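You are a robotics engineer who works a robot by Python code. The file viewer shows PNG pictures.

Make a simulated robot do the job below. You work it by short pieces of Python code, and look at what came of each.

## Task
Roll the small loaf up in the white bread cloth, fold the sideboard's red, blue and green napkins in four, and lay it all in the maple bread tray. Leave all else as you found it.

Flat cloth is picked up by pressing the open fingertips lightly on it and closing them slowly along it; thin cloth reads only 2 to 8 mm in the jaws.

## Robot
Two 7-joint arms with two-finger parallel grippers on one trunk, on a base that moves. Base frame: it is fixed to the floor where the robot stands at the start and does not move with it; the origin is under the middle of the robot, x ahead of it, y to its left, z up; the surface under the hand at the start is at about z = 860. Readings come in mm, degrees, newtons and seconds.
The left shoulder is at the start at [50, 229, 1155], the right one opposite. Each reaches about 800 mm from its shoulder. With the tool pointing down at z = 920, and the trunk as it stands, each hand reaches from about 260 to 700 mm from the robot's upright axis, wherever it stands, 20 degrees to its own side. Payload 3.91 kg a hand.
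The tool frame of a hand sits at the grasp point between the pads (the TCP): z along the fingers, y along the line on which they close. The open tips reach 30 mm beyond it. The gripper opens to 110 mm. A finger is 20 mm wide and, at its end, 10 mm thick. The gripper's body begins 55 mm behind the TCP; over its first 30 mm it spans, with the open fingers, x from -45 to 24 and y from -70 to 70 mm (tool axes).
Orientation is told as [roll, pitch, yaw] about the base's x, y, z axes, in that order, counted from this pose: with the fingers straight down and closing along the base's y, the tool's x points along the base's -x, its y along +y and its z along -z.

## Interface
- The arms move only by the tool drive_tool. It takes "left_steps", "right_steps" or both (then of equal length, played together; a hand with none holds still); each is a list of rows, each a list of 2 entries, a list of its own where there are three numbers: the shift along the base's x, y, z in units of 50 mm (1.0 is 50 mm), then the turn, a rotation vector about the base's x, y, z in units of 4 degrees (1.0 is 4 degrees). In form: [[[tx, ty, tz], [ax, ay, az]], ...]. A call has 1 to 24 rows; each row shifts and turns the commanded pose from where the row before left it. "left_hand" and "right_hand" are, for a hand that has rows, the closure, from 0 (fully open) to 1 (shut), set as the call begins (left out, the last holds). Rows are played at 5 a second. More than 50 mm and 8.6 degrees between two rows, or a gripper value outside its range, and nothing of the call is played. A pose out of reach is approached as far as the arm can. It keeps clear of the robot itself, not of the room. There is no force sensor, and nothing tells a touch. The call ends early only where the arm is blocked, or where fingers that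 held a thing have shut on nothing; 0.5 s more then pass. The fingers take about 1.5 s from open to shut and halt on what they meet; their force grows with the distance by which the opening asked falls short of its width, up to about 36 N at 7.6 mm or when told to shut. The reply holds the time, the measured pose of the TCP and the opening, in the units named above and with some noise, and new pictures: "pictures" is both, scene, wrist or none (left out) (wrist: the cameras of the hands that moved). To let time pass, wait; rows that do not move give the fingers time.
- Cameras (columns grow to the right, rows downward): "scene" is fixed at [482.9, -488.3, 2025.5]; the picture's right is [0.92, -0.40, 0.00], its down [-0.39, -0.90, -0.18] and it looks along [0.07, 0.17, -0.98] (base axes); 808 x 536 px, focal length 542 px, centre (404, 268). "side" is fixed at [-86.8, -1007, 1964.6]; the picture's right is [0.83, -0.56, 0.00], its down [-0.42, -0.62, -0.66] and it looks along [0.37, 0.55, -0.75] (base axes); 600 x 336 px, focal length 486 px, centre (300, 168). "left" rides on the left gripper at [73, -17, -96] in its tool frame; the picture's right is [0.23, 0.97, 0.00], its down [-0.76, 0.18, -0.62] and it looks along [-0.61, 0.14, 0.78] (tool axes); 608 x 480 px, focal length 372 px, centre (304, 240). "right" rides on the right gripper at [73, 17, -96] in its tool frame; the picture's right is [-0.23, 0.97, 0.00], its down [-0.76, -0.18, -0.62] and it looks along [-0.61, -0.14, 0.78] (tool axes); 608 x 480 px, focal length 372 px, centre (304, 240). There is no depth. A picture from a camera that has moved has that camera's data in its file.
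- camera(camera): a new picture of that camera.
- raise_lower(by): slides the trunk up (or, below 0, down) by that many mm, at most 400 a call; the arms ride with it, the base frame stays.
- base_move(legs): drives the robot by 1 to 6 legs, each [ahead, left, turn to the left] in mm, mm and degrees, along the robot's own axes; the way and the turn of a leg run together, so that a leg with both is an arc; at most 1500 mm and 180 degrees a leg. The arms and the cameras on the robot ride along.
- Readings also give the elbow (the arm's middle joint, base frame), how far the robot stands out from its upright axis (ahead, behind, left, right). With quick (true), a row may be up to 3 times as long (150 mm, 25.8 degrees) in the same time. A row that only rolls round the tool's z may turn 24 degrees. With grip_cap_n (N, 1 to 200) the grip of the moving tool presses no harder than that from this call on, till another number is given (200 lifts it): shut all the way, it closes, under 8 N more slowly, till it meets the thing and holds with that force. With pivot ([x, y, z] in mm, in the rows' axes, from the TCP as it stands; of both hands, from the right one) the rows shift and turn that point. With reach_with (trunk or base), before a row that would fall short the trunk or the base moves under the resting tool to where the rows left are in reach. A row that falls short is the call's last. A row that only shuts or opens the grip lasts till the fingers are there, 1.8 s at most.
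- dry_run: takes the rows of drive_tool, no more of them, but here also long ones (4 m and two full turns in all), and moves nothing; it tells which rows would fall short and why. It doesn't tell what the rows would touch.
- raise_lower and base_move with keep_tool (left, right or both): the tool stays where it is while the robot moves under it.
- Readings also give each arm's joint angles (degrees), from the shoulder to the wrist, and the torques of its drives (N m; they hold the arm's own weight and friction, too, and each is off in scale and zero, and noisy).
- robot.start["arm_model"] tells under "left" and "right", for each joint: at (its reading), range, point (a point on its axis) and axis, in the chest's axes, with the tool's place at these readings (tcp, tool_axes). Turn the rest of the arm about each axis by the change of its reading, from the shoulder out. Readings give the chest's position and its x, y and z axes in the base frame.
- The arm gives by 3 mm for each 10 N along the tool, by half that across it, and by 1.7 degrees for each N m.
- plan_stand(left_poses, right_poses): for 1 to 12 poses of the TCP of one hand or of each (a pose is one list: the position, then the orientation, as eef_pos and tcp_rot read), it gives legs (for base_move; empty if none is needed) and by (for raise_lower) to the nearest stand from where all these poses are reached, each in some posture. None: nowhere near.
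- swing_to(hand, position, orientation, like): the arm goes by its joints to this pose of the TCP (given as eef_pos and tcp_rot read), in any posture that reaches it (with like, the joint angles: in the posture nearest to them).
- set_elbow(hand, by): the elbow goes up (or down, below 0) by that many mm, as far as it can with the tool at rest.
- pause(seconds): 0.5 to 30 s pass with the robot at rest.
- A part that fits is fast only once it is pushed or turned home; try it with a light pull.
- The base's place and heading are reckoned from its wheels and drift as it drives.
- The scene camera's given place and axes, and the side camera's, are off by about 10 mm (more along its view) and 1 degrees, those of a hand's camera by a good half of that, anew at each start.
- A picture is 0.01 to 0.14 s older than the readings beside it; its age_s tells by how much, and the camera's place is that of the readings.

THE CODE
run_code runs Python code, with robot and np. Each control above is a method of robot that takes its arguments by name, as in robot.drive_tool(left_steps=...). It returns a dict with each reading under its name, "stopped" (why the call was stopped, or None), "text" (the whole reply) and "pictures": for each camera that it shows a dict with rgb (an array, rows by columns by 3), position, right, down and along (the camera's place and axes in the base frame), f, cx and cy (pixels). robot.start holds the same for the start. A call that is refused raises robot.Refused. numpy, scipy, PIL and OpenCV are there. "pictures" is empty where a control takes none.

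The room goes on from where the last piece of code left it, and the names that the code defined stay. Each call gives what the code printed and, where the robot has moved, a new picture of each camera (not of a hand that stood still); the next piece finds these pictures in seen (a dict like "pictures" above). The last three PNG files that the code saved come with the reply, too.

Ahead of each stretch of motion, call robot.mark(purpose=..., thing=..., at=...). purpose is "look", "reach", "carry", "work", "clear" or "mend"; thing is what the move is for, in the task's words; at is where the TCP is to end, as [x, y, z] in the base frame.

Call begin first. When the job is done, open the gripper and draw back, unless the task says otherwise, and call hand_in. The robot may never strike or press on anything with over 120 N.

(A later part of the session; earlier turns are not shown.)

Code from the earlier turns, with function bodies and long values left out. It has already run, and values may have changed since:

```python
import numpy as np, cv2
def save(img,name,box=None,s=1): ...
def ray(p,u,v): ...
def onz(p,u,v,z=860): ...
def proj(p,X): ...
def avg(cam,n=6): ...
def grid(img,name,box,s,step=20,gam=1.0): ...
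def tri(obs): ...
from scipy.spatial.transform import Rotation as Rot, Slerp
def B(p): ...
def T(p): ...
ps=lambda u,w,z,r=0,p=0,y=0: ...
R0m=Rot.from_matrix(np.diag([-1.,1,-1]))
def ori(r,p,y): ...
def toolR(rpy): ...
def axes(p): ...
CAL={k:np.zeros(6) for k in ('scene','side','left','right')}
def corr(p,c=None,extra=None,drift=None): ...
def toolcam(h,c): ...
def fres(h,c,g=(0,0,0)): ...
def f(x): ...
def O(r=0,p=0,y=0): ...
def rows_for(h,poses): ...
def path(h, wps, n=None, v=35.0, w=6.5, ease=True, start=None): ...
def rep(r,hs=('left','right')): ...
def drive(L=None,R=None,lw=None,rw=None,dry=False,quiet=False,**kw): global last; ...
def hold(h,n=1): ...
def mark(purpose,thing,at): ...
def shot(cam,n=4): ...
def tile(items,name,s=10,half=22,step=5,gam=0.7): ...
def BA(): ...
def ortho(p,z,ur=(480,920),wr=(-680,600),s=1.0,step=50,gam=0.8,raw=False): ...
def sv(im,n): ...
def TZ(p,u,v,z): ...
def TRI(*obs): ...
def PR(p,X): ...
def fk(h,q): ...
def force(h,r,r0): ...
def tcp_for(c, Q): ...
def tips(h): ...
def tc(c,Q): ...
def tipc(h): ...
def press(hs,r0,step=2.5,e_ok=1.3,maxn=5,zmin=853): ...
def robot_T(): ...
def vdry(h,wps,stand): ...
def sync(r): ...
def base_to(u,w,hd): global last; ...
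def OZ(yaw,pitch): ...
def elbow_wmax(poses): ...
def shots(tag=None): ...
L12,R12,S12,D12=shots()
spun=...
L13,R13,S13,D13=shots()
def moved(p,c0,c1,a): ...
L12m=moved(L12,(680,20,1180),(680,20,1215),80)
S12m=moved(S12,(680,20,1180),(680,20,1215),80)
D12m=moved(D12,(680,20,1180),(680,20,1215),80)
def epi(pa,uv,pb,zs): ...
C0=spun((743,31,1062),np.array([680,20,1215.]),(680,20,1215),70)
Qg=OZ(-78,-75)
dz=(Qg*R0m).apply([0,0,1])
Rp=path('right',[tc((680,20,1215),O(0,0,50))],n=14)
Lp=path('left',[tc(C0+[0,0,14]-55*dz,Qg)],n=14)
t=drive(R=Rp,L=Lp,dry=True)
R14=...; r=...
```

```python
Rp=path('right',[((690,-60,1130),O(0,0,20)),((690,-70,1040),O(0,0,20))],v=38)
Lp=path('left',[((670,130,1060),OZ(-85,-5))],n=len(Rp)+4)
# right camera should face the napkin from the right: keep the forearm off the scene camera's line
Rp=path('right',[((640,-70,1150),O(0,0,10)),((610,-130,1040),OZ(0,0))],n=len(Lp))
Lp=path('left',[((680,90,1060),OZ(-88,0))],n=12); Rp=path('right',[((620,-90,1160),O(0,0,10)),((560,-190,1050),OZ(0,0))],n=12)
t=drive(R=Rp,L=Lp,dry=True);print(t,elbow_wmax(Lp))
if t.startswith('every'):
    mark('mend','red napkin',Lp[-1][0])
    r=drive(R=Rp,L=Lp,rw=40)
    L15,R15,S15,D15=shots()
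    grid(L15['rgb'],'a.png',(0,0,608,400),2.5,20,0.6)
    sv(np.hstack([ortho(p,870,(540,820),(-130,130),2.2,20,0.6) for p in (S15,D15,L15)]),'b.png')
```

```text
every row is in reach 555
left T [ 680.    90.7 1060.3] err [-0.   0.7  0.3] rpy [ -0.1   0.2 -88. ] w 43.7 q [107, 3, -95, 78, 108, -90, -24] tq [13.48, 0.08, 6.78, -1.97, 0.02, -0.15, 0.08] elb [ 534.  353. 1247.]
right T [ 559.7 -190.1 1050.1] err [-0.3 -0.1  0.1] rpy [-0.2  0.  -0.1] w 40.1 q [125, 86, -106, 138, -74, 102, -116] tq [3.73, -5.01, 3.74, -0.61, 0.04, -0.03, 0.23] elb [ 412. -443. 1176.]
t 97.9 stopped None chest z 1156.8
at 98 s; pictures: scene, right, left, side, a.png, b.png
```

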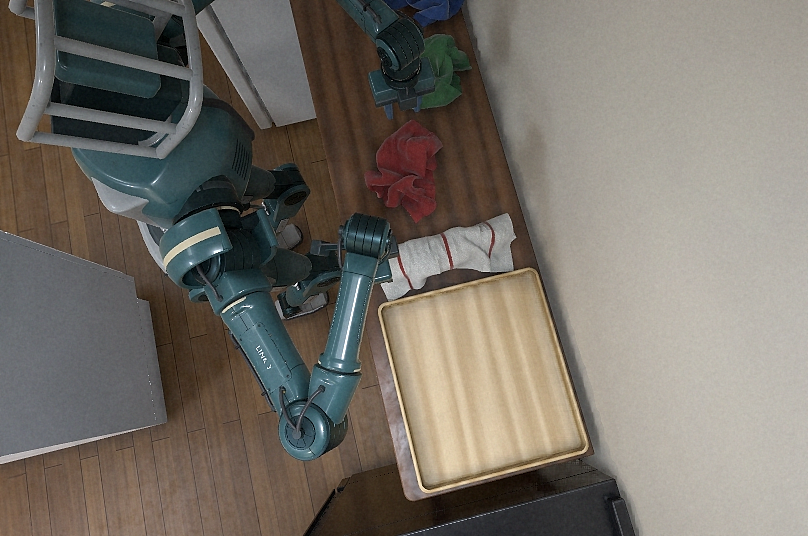

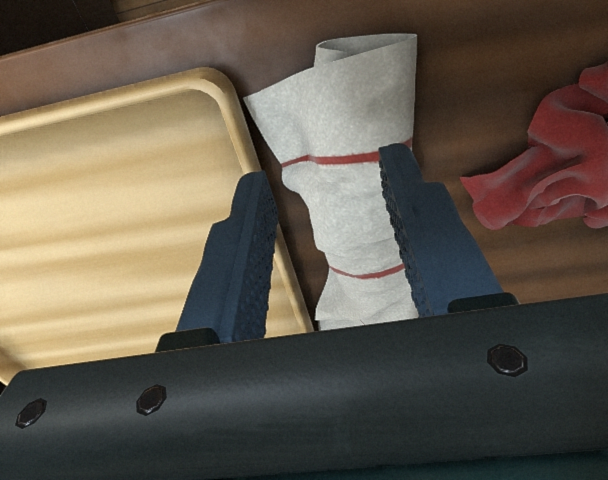

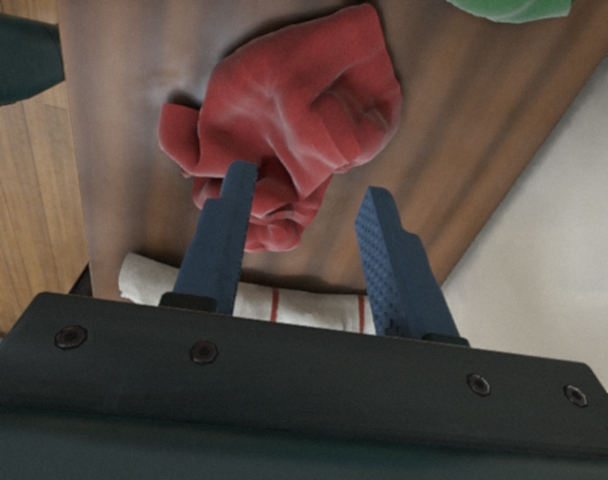

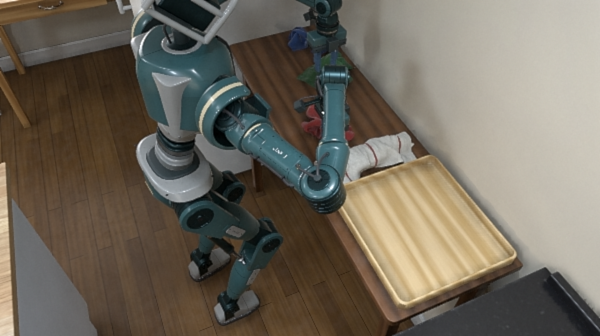

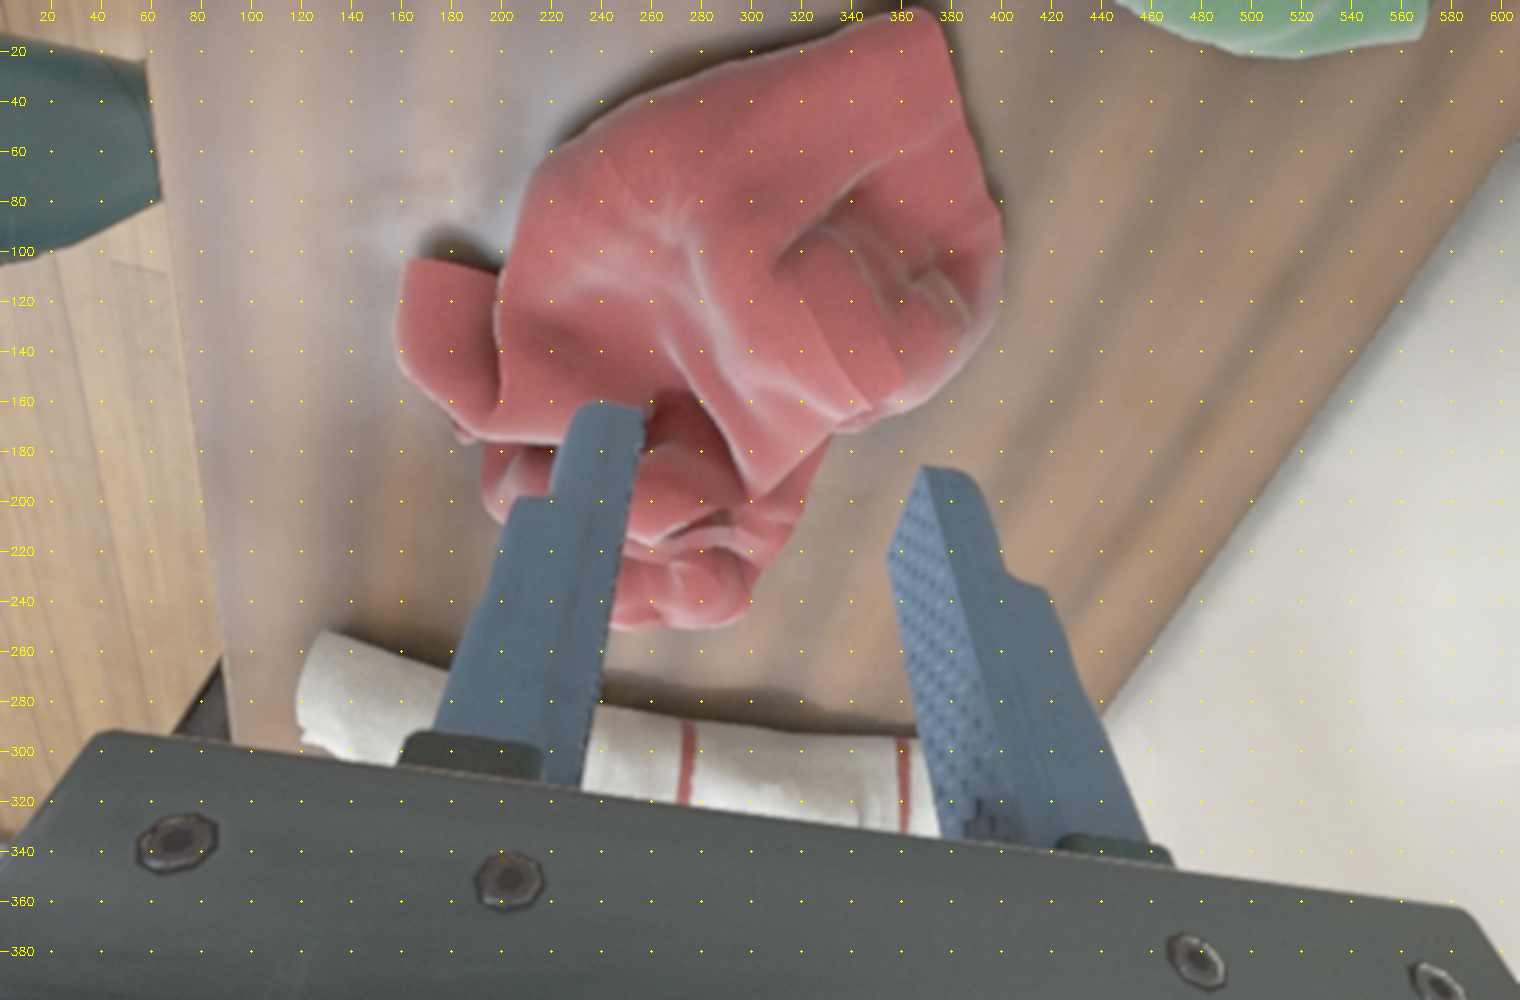

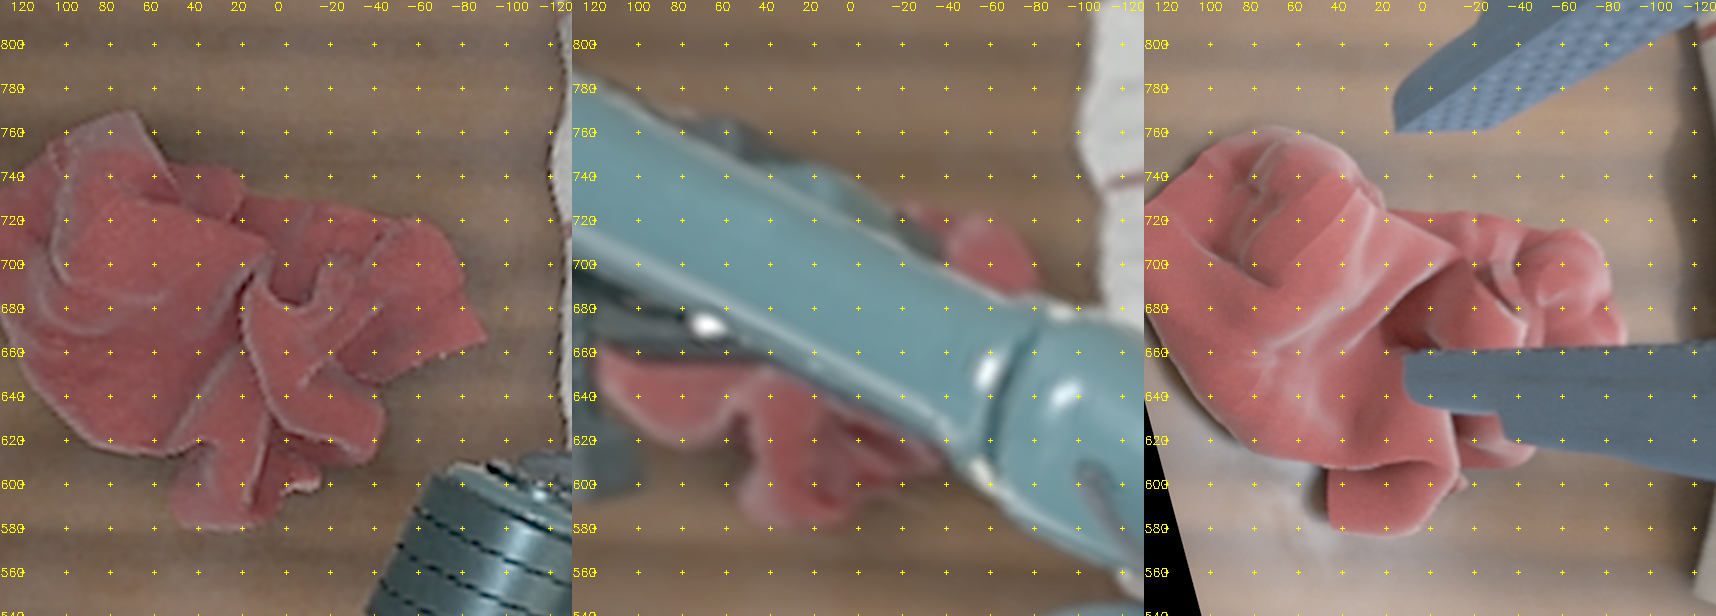

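```python
grid(R15['rgb'],'a.png',(440,40,608,250),5,20,0.55)
grid(R14['rgb'],'b.png',(210,0,430,130),6,20,0.45)
S15=shot('scene',12)
grid(S15['rgb'],'c.png',(355,110,455,230),9,10,0.55)
print(TRI((R15,(460,178)),(S15,(417.5,223))),TRI((L15,(303,198)),(S15,(424,177))),TRI((L15,(162,103)),(S15,(366,171))))
```

```text
(array([670.6, -91. , 863.5]), [array([-0.4,  0.1]), array([-0. , -0.1])]) (array([705.3,  -0. , 889.3]), [array([2.8, 0.7]), array([-1.1,  0.4])]) (array([584.5,  48.6, 881.3]), [array([3.4, 1.8]), array([-1.1, -0.1])])
at 98 s; pictures: a.png, b.png, c.png
```

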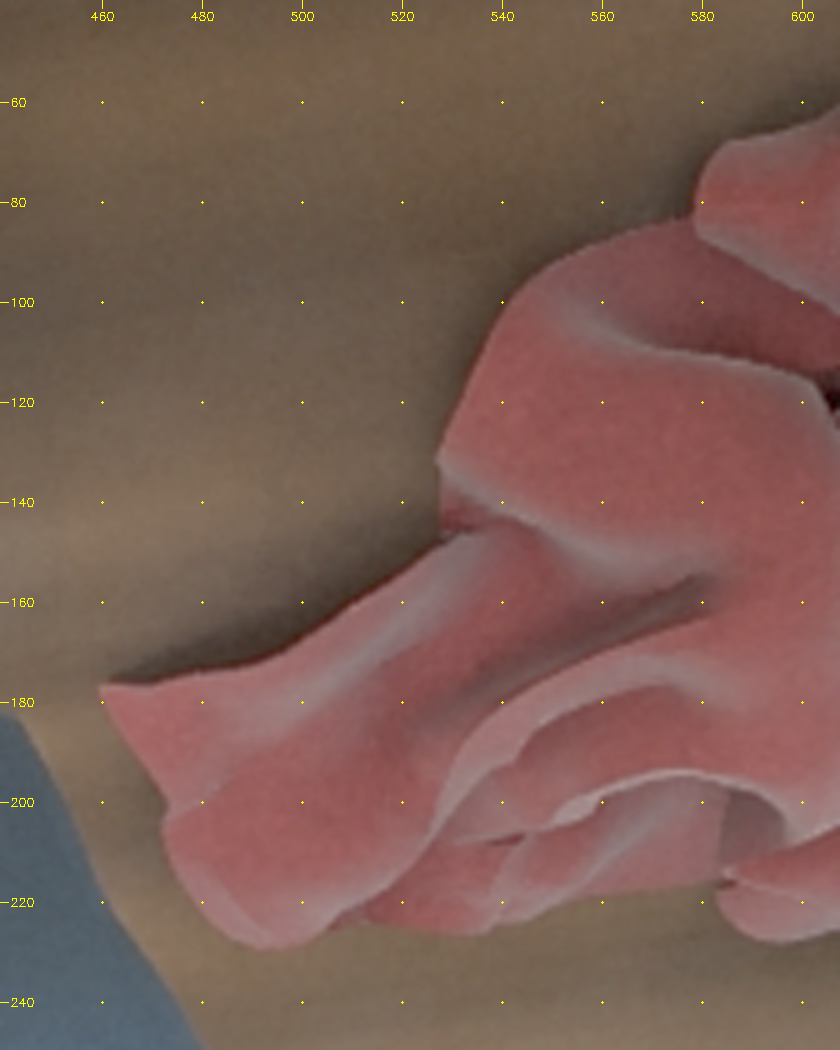

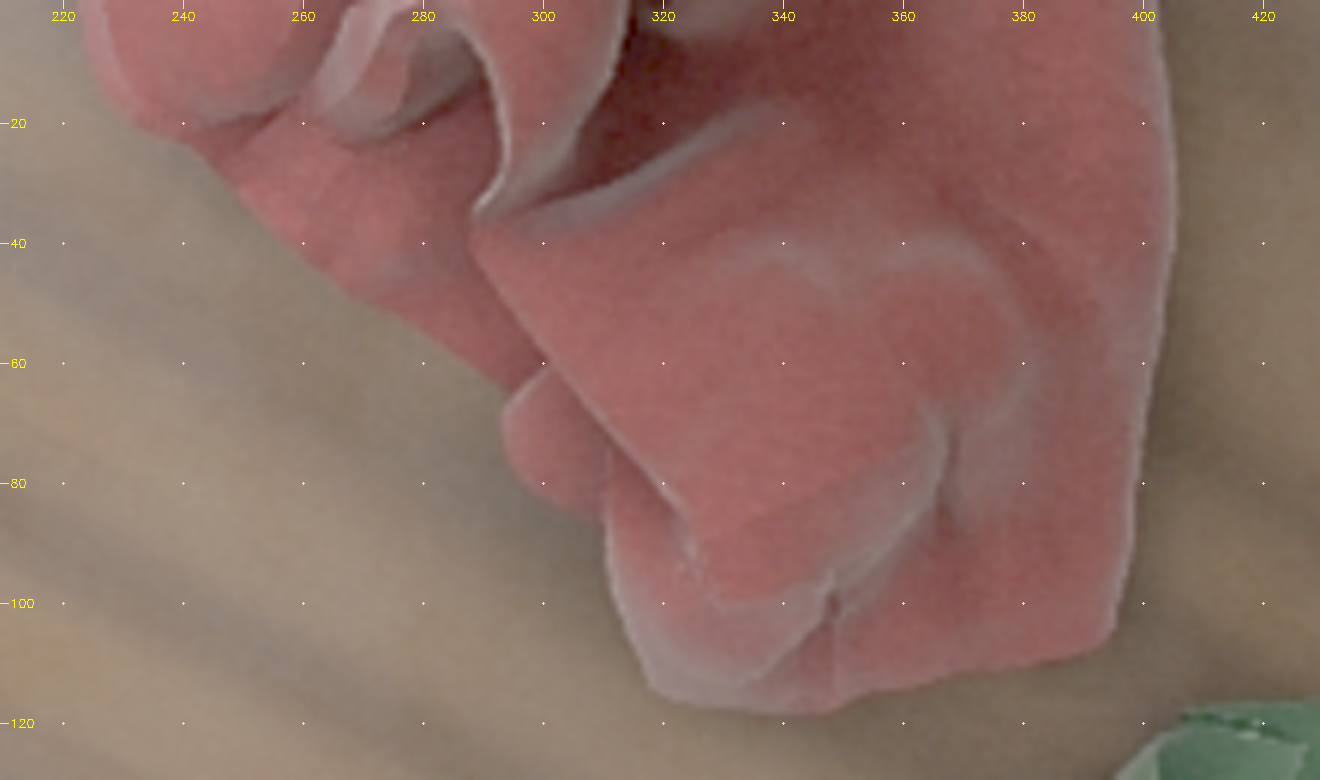

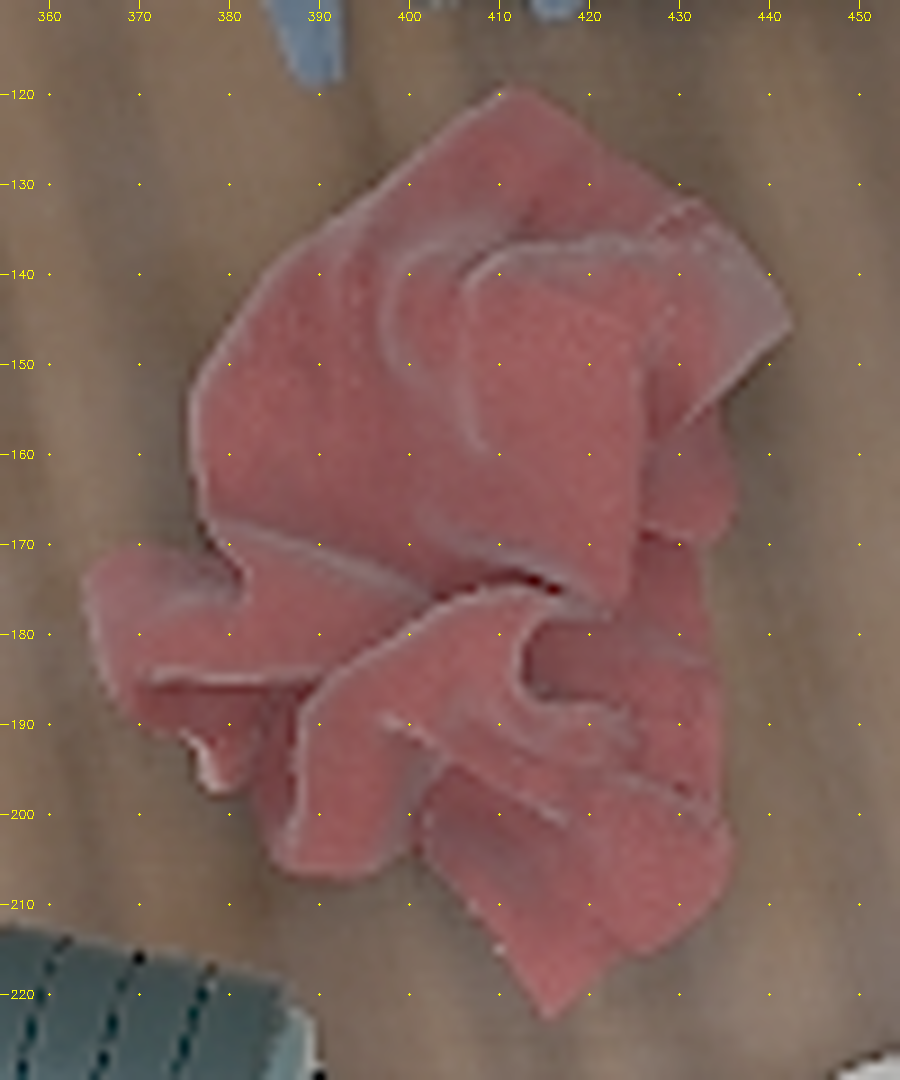

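```python
Q=O(0,0,-160)
Lp=path('left',[tc((672,-30,960),O(0,0,-140)),tc((667,-60,905),Q)],w=7.5)
Rp=path('right',[((560,-225,1050),OZ(-10,0))],n=len(Lp))
t=drive(L=Lp,R=Rp,dry=True);print(len(Lp),t)
if t.startswith('every'):
    mark('mend','red napkin',Lp[-1][0])
    r=drive(L=Lp,R=Rp,lw=40); r_free=r
    L16=shot('left')
    grid(L16['rgb'],'a.png',(100,0,500,340),3,20,0.55)
    sv(np.hstack([ortho(p,z,(610,740),(-110,10),4,10,0.6) for p,z in ((S15,865),(L16,863),(R15,865))]),'b.png')
```

```text
13 left hand would fall short: row 13 (row 13: joint 2 at its end (1 is at the shoulder); short by 4.0 mm and 1.0 degrees; no clear posture reaches the last pose from here; it does with the base 100.0 mm ahead and 0.0 to the left; it does with the tool turned by [-9.0, -12.0, 0.0] degrees about the base axes; with reach_with the robot looks for a place from which the rows are in reach)
at 98 s; pictures: scene, side
```

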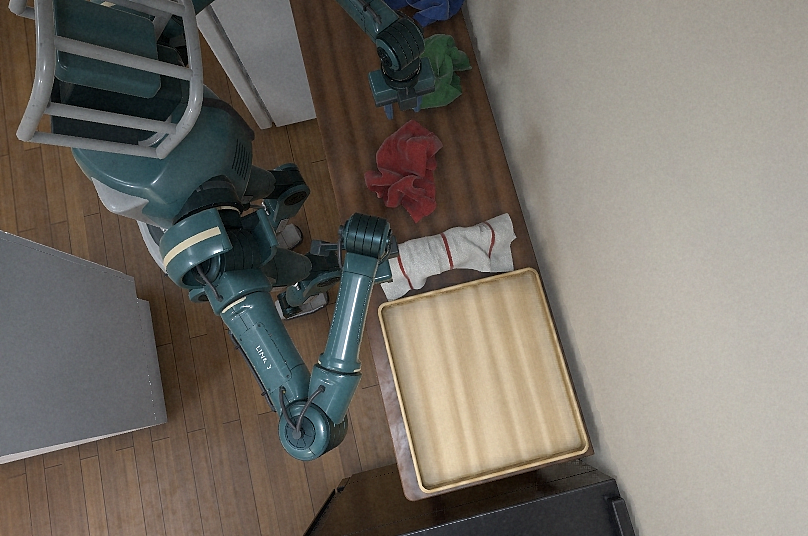

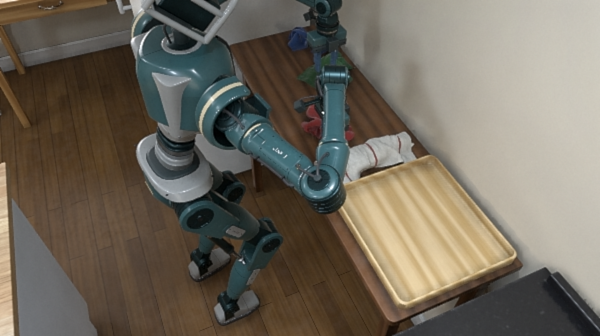

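```python
mark('mend','red napkin',[667,-60,935])
r=base_to(225,25,0)
Q=O(0,0,-160)
Lp=path('left',[tc((667,-60,905),Q)],w=7.5)
t=drive(L=Lp,dry=True);print(len(Lp),t)
if t.startswith('every'):
    r=drive(L=Lp,lw=40); r_free=r
    L16=shot('left')
    grid(L16['rgb'],'a.png',(100,0,500,340),3,20,0.55)
    sv(np.hstack([ortho(p,z,(610,740),(-110,10),4,10,0.6) for p,z in ((S15,865),(L16,863),(R15,865))]),'b.png')
```

```text
leg [-11. -44.   0.] -10.246370333451253
left T [ 669.2  -35.7 1060. ] err [0. 0. 0.] rpy [  0.    0.1 -98.3] w 43.7 q [107, 3, -95, 78, 108, -90, -24] tq [12.91, 0.39, 7.29, -2.36, 0.05, -0.08, 0.02] elb [ 572.  249. 1247.]
right T [ 500.8 -290.1 1050.2] err [0. 0. 0.] rpy [  0.   -0.1 -10.3] w 40.1 q [125, 86, -106, 138, -74, 102, -117] tq [4.0, -4.91, 4.16, -0.85, 0.07, 0.05, 0.16] elb [ 309. -512. 1175.]
t 99.3 stopped None chest z 1156.9
[ 224.33133419   24.62889564 1156.9       ] [223.2, -13.6, -9.6]
11 every row is in reach
left T [666.7 -60.  934.6] err [-0.3 -0.  -0.4] rpy [  -0.    -0.3 -159.8] w 39.6 q [93, -2, -100, 76, 96, -81, -82] tq [13.35, -0.57, 7.34, -1.06, -0.02, -0.01, 0.05] elb [ 584.  225. 1171.]
t 101.8 stopped None chest z 1156.6
at 102 s; pictures: scene, right, left, side, a.png, b.png
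```

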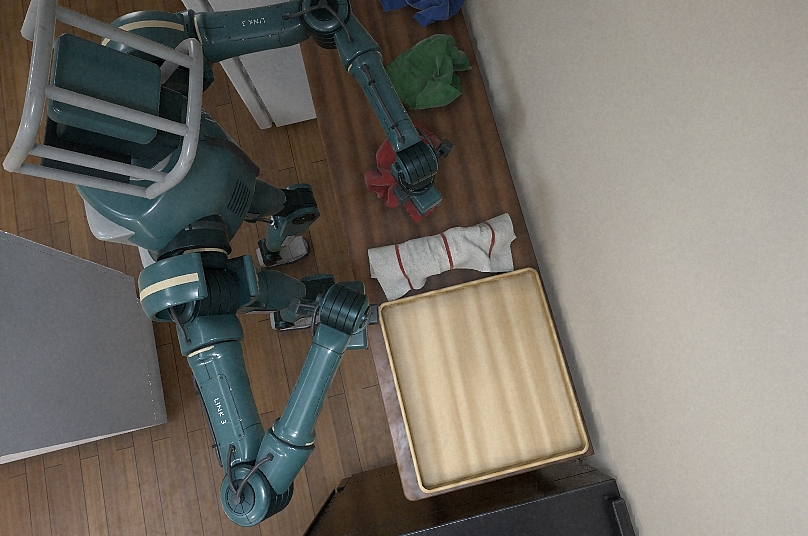

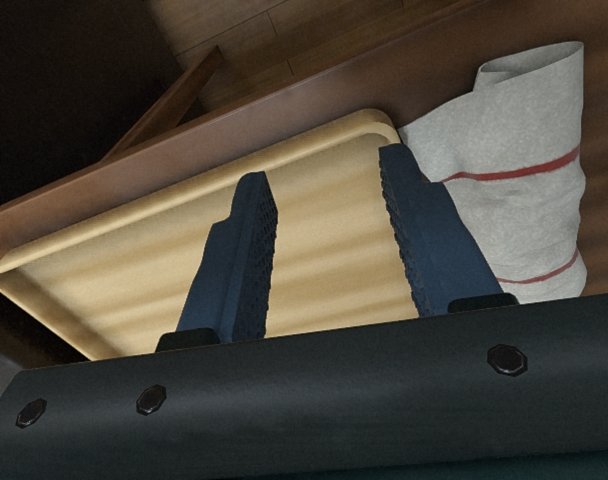

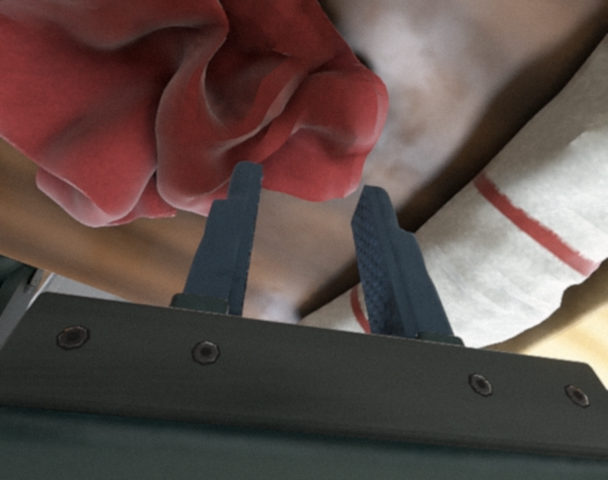

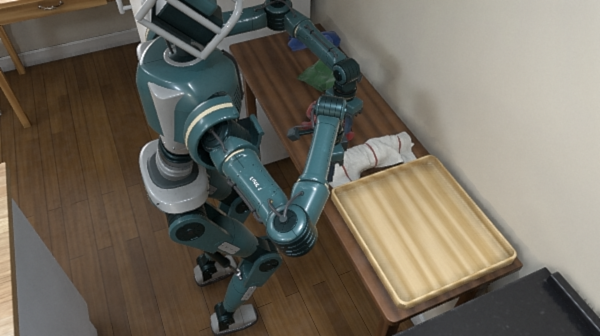

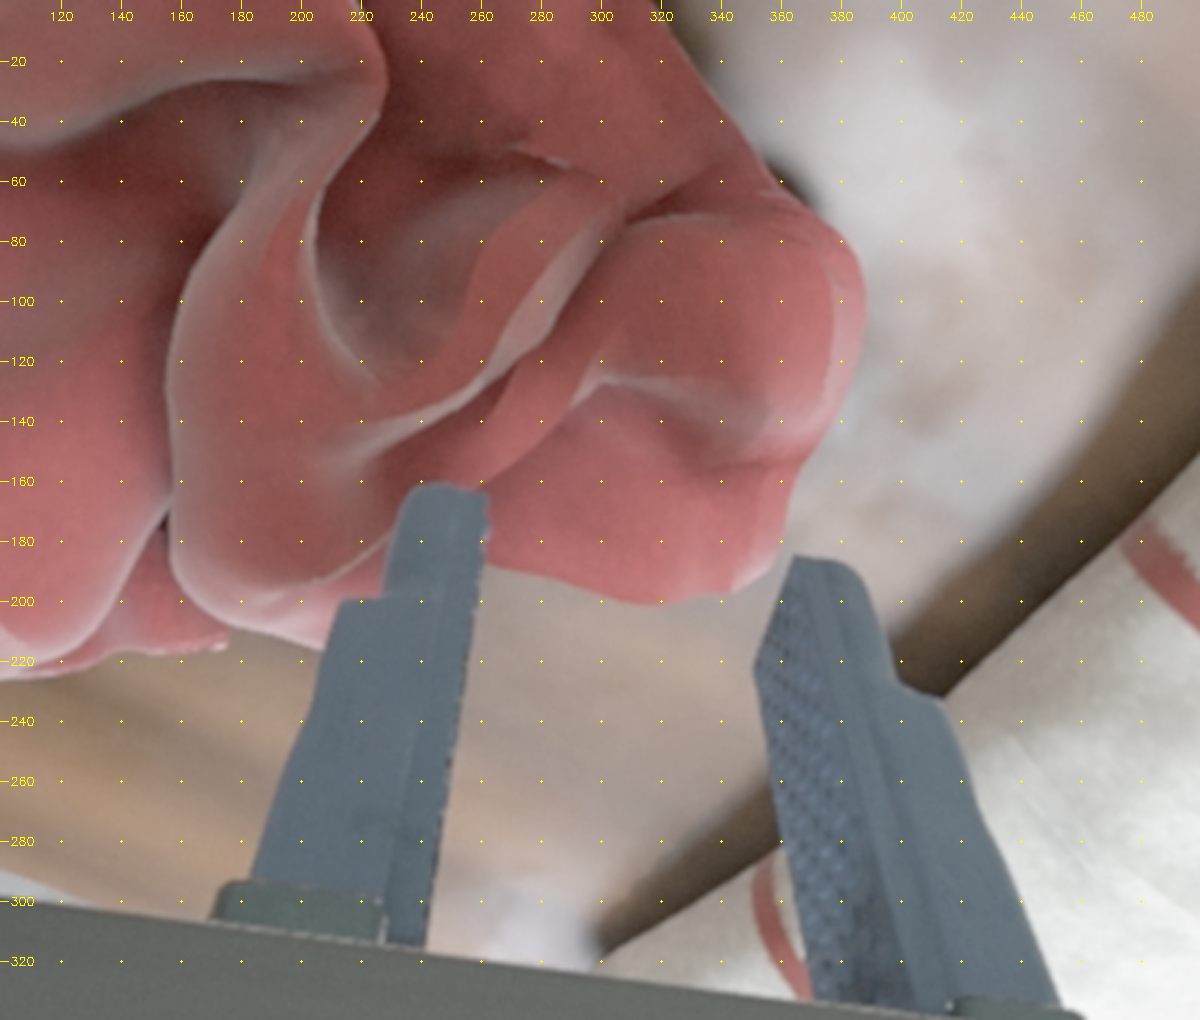

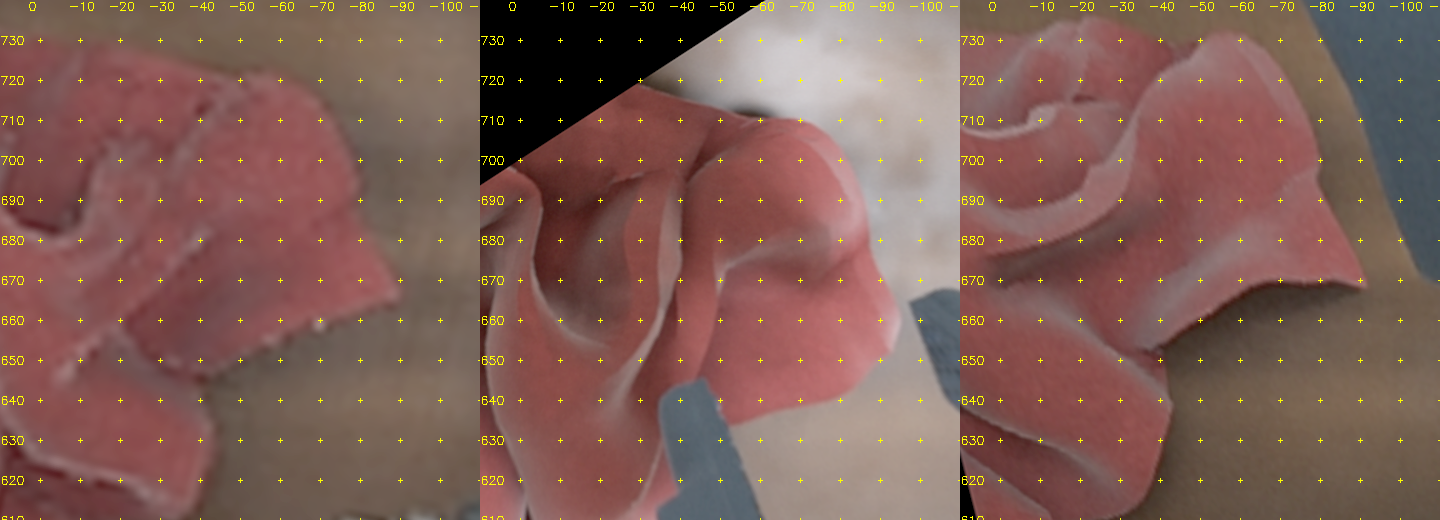

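```python
mark('mend','red napkin',[667,-63,890])
r=drive(L=path('left',[tc((667,-63,864),Q)],n=3)); print(force('left',r,r_free).round(1))
r=press(['left'],r,step=2.5,maxn=4,e_ok=1.0)
r=drive(L=hold('left',12),lw=0,grip_cap_n=7.5)
```

```text
left T [666.4 -63.6 894.4] err [-0.6 -0.6  0.4] rpy [   0.    -0.3 -159.7] w 39.6 q [89, -3, -102, 74, 93, -78, -82] tq [13.66, -1.22, 7.26, -1.13, -0.01, -0.02, 0.04] elb [ 583.  218. 1146.]
t 102.8 stopped None chest z 1156.6
[-0.1  0.9 -0.1]
left tip z 861.5 F [0.2 0.2 0.5] err [-0.6 -0.6 -0.1]
left tip z 859.0 F [0.1 0.3 1.4] err [-0.7 -0.7  0.7]
left tip z 856.5 F [-0.8  1.3  5.2] err [-0.6 -0.8  1.8]
left T [666.9 -63.7 888.5] err [-0.1 -0.7  2. ] rpy [  -0.2    0.2 -160.2] w 2.9 q [88, -3, -103, 74, 92, -78, -83] tq [11.96, -1.54, 6.3, -0.65, 0.13, 0.16, 0.03] elb [ 583.  216. 1143.]
t 109.2 stopped None chest z 1156.6
at 109 s; pictures: scene, left, side
```

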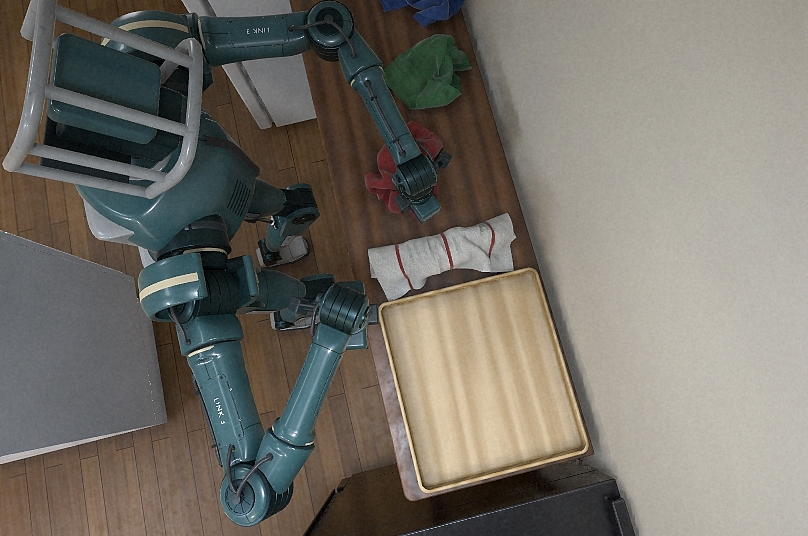

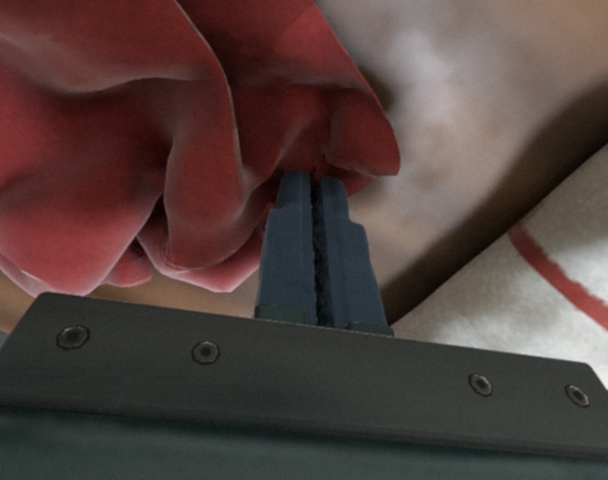

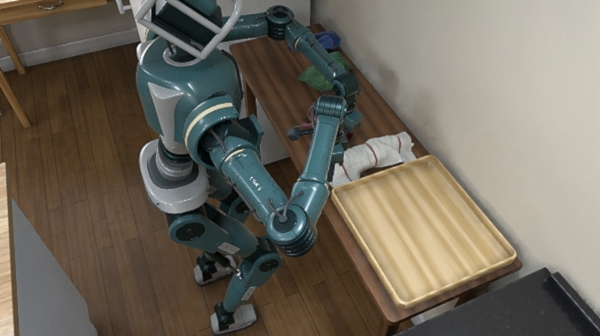

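```python
Lp=path('left',[tc((670,-40,980),None or O(0,0,-160)),tc((680,40,1150),O(0,0,-160)),tc((680,70,1235),O(0,0,-160))],n=24)
Rp=path('right',[((590,-220,1060),OZ(-60,10)),((645,-140,1075),OZ(-90,50)),((668,-80,1080),OZ(-97,82))],n=24)
t=drive(L=Lp,R=Rp,dry=True);print(len(Lp),t)
if t.startswith('every'):
    mark('mend','red napkin',Lp[-1][0])
    r=drive(L=Lp,R=Rp,rw=50,grip_cap_n=10)
    last=robot.pause(seconds=1.5)
    L17,R17,S17,D17=shots()
    grid(R17['rgb'],'a.png',(100,0,500,340),3,20,0.55)
    tile([(S17,(400,110)),(D17,(325,70))],'c.png',s=6,half=65,step=10,gam=0.6)
```

```text
24 every row is in reach
left T [ 679.3   69.4 1265.3] err [-0.7 -0.6  0.3] rpy [  -0.3   -0.  -159.9] w 2.2 q [128, 12, -94, 65, 123, -109, -102] tq [11.65, 0.83, 6.04, -3.93, 0.13, 0.05, -0.03] elb [ 516.  297. 1348.]
right T [ 668.3  -79.9 1080.6] err [0.3 0.1 0.6] rpy [  0.7  81.8 -96.4] w 49.9 q [83, 64, -91, 111, -12, 35, -88] tq [8.81, 1.15, 5.96, 1.17, 0.54, 0.03, 0.18] elb [ 429. -473. 1138.]
t 114.6 stopped None chest z 1157.1
at 117 s; pictures: scene, right, left, side, a.png
```

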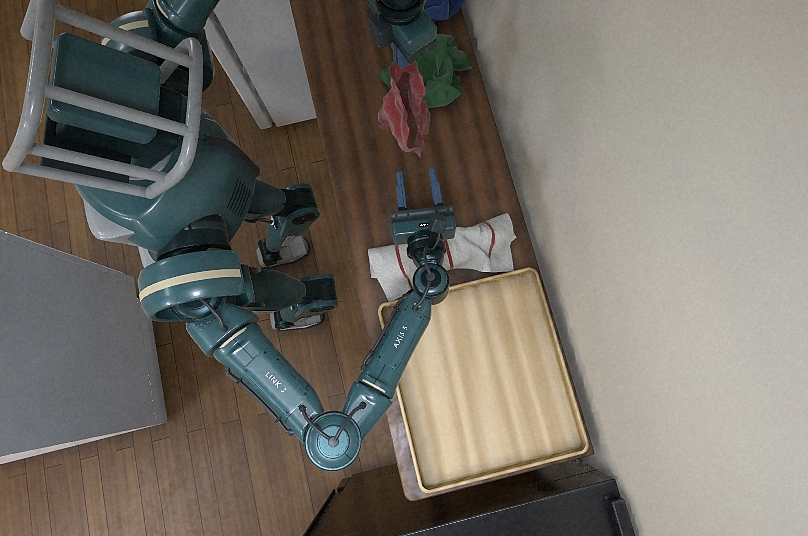

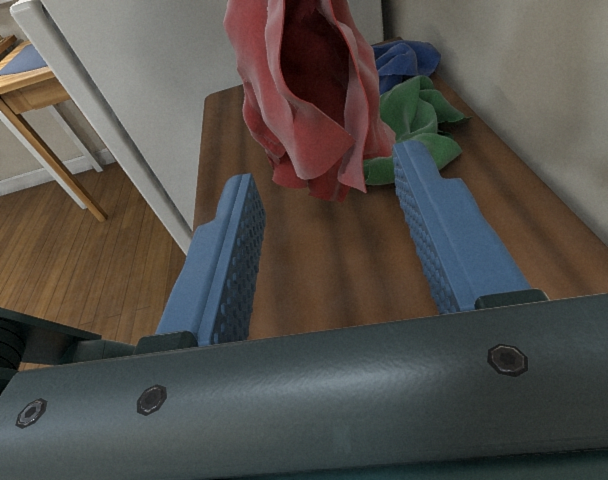

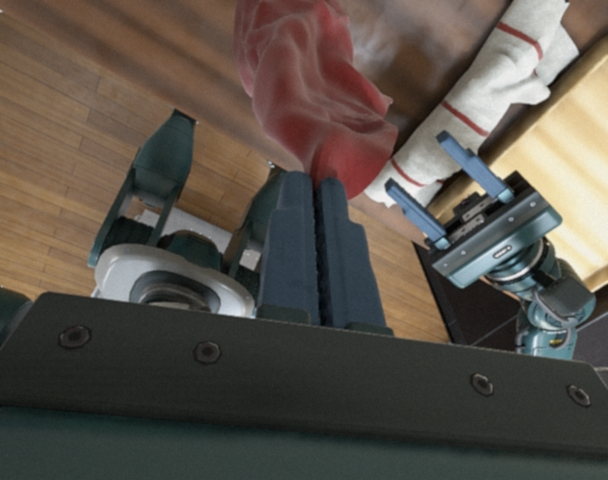

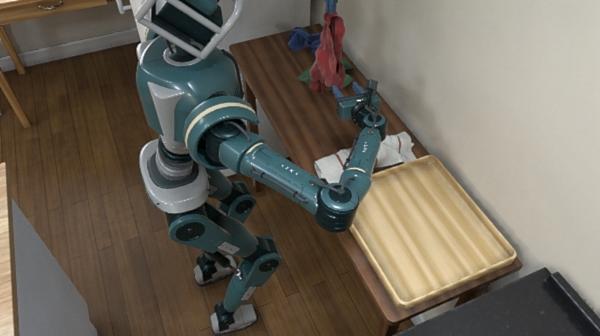

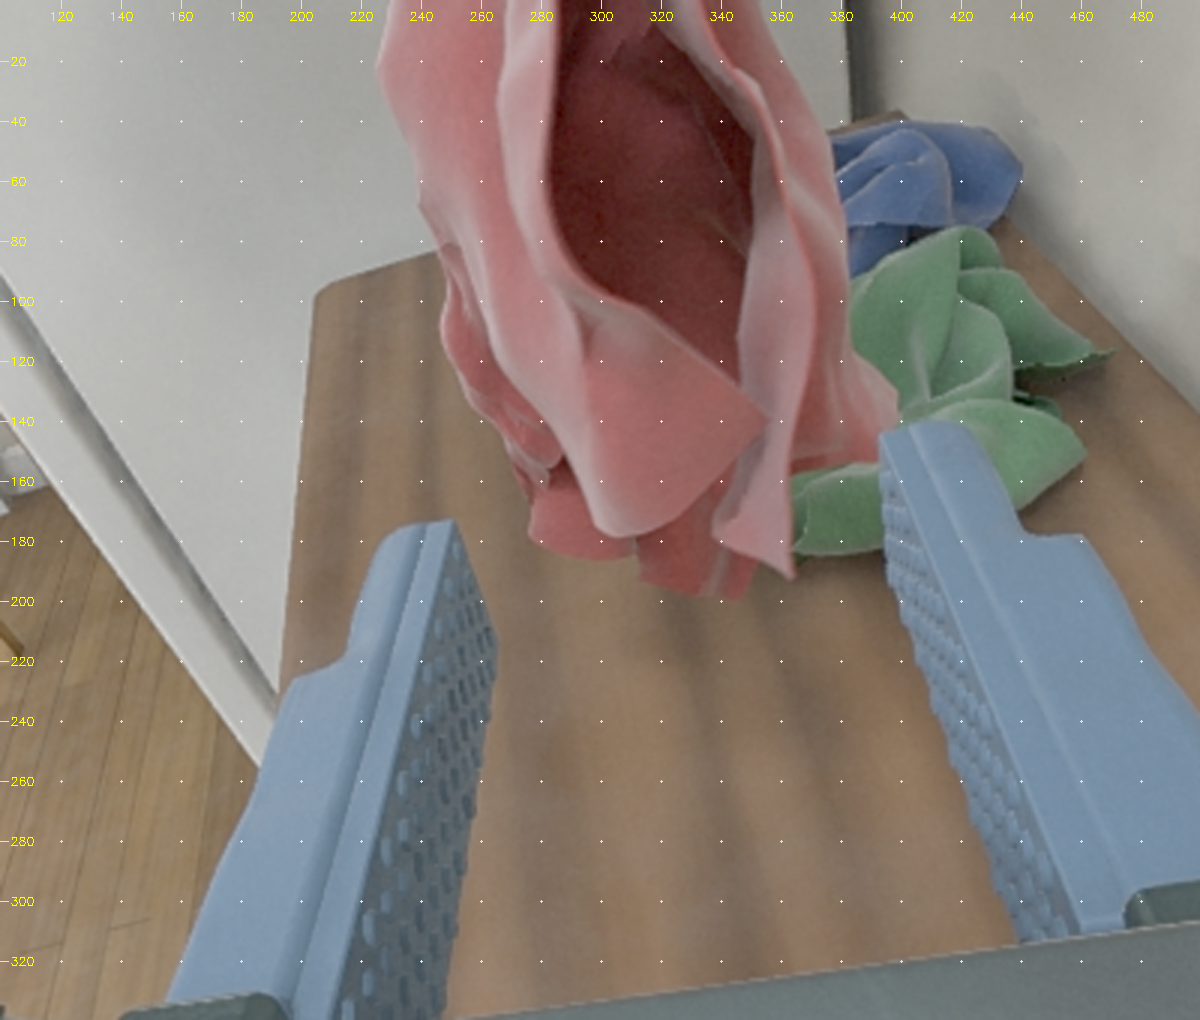

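```python
grid(S17['rgb'],'a.png',(365,45,445,165),9,10,0.6)
grid(D17['rgb'],'b.png',(295,0,365,105),10,10,0.6)
grid(L17['rgb'],'c.png',(220,0,420,210),5,20,0.6)
for uv in [(357,139),(364,192),(340,198),(398,145)]:
    print(uv,[(z,TZ(R17,*uv,z).round()[:2].tolist(),PR(S17,TZ(R17,*uv,z)).round().tolist(),PR(D17,TZ(R17,*uv,z)).round().tolist()) for z in (950,980,1010,1040,1070)])
```

```text
(357, 139) [(950, [722.0, 160.0], [413.0, 97.0], [325.0, 73.0]), (980, [714.0, 115.0], [415.0, 110.0], [330.0, 75.0]), (1010, [706.0, 69.0], [417.0, 125.0], [334.0, 76.0]), (1040, [698.0, 23.0], [419.0, 140.0], [339.0, 77.0]), (1070, [690.0, -23.0], [421.0, 157.0], [345.0, 79.0])]
(364, 192) [(950, [708.0, 80.0], [416.0, 132.0], [332.0, 89.0]), (980, [702.0, 46.0], [417.0, 142.0], [336.0, 88.0]), (1010, [696.0, 12.0], [419.0, 152.0], [340.0, 88.0]), (1040, [690.0, -23.0], [421.0, 163.0], [344.0, 87.0]), (1070, [684.0, -57.0], [423.0, 175.0], [348.0, 86.0])]
(340, 198) [(950, [687.0, 81.0], [406.0, 134.0], [326.0, 90.0]), (980, [684.0, 47.0], [409.0, 143.0], [331.0, 89.0]), (1010, [681.0, 12.0], [412.0, 153.0], [335.0, 89.0]), (1040, [678.0, -22.0], [415.0, 164.0], [340.0, 88.0]), (1070, [675.0, -57.0], [418.0, 176.0], [346.0, 87.0])]
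(398, 145) [(950, [755.0, 132.0], [431.0, 105.0], [338.0, 76.0]), (980, [742.0, 91.0], [431.0, 118.0], [341.0, 77.0]), (1010, [729.0, 49.0], [430.0, 131.0], [344.0, 78.0]), (1040, [717.0, 7.0], [430.0, 146.0], [347.0, 79.0]), (1070, [704.0, -35.0], [430.0, 161.0], [351.0, 80.0])]
at 117 s; pictures: a.png, b.png, c.png
```

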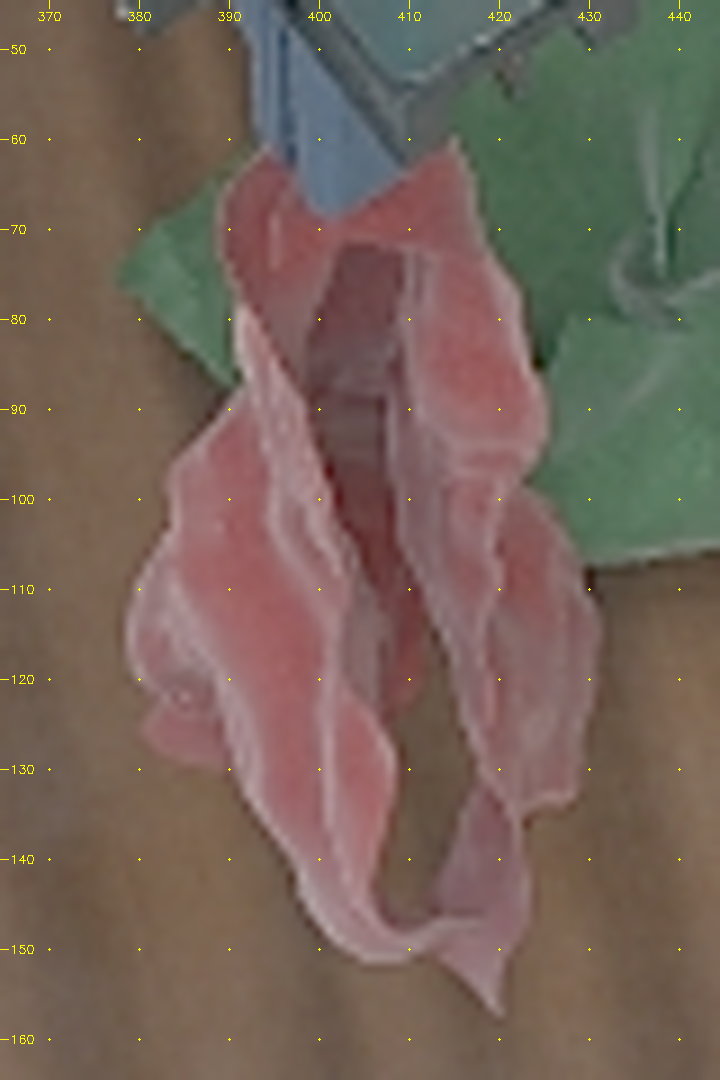

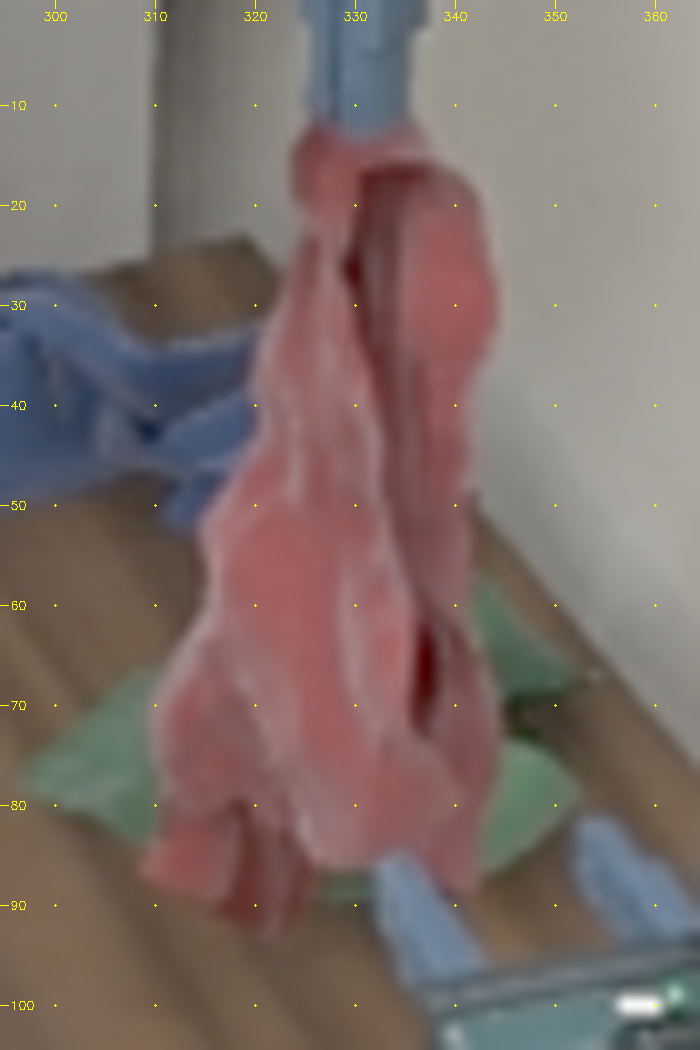

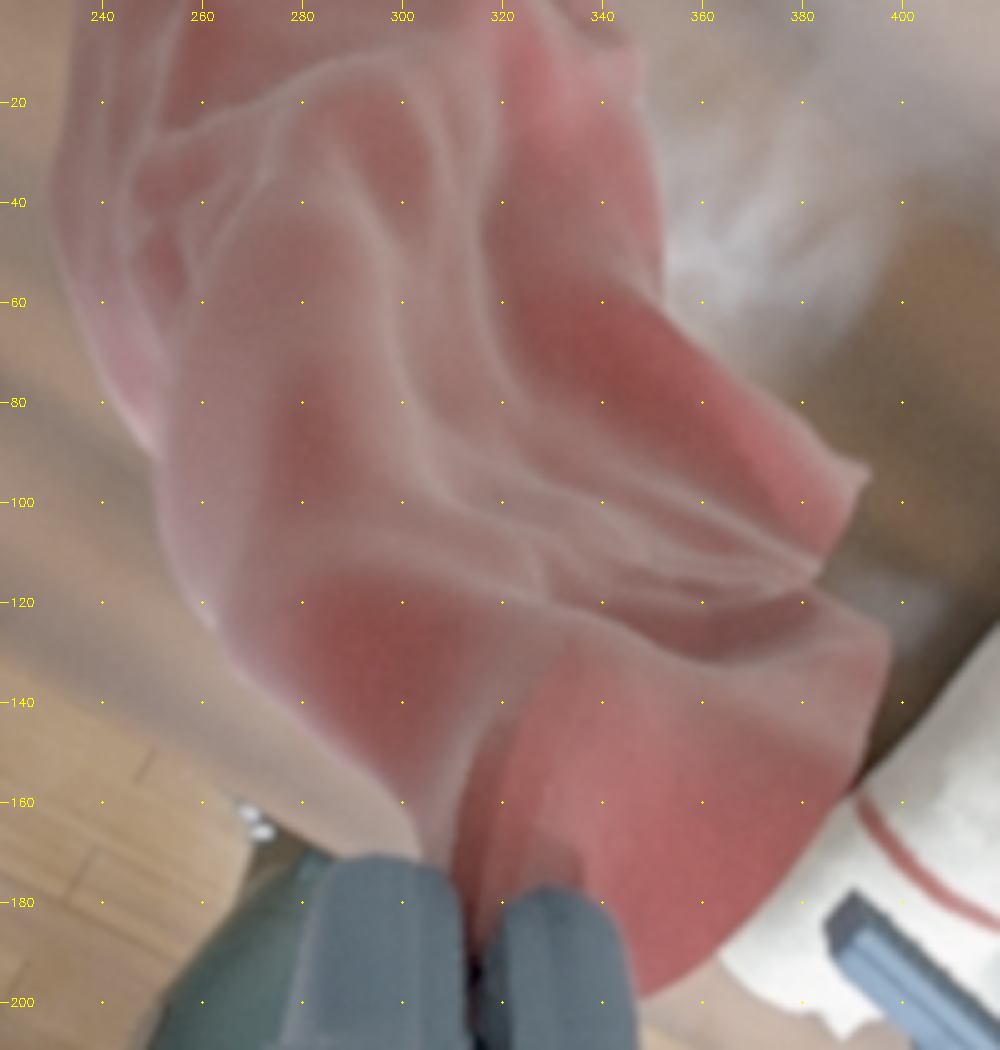

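```python
Cb,e=TRI((R17,(364,192)),(S17,(420,157.5)),(D17,(341.5,88.5))); print(Cb,e,PR(L17,Cb))
Ca,e=TRI((R17,(357,139)),(S17,(419.5,146.5))); print(Ca,e,PR(L17,Ca))
for a,b in [((338,178),(413,148)),((338,178),(413,145)),((308,178),(405,151)),((330,172),(411,150)),((364,150),(422,142)),((369,110),(422,135))]: print(a,b,TRI((R17,a),(S17,b)))
Qg=OZ(103-180,88); dz=(Qg*R0m).apply([0,0,1])
Rp=path('right',[tc(Cb+[0,0,1]-22*dz,Qg)],n=6)
t=drive(R=Rp,dry=True);print(t)
if t.startswith('every'):
    mark('mend','red napkin',Rp[-1][0])
    r=drive(R=Rp,rw=30)
    L18,R18,S18,D18=shots()
    grid(R18['rgb'],'a.png',(160,0,500,300),3.5,20,0.55)
    grid(S18['rgb'],'b.png',(380,115,450,185),12,10,0.6)
```

```text
[ 693.4   -4.2 1021.5] [array([0.3, 3.3]), array([-0.3, -0.2]), array([ 0.2, -0.5])] [381.45095862  90.10225452]
[ 695.     5.5 1051.6] [array([-0.4,  0.1]), array([ 0.1, -0. ])] [379.98907096  93.85669376]
(338, 178) (413, 148) (array([ 684.2,   18.2, 1020.6]), [array([ 2. , -0.7]), array([-0.6,  0.2])])
(338, 178) (413, 145) (array([ 685.8,   27.1, 1013.7]), [array([ 3. , -1.1]), array([-1. ,  0.3])])
(308, 178) (405, 151) (array([ 666.6,   11.3, 1031.7]), [array([ 1.6, -0.8]), array([-0.5,  0.2])])
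(330, 172) (411, 150) (array([ 678.9,   10.4, 1032.2]), [array([ 0.8, -0.3]), array([-0.2,  0.1])])
(364, 150) (422, 142) (array([ 702.6,   21.2, 1032.8]), [array([ 2.6, -0.7]), array([-0.8,  0.1])])
(369, 110) (422, 135) (array([ 706. ,   25.9, 1054.1]), [array([-2.3,  0.5]), array([ 0.6, -0.1])])
every row is in reach
right T [ 704.8  -55.2 1024.6] err [-0.3 -0.3  0.3] rpy [  0.   88.1 -77.3] w 32.2 q [73, 44, -87, 81, -8, 65, -101] tq [12.0, 1.1, 5.96, 1.64, 0.93, 0.33, 0.16] elb [ 502. -404. 1089.]
t 119.3 stopped None chest z 1157.0
at 119 s; pictures: scene, right, side, a.png, b.png
```

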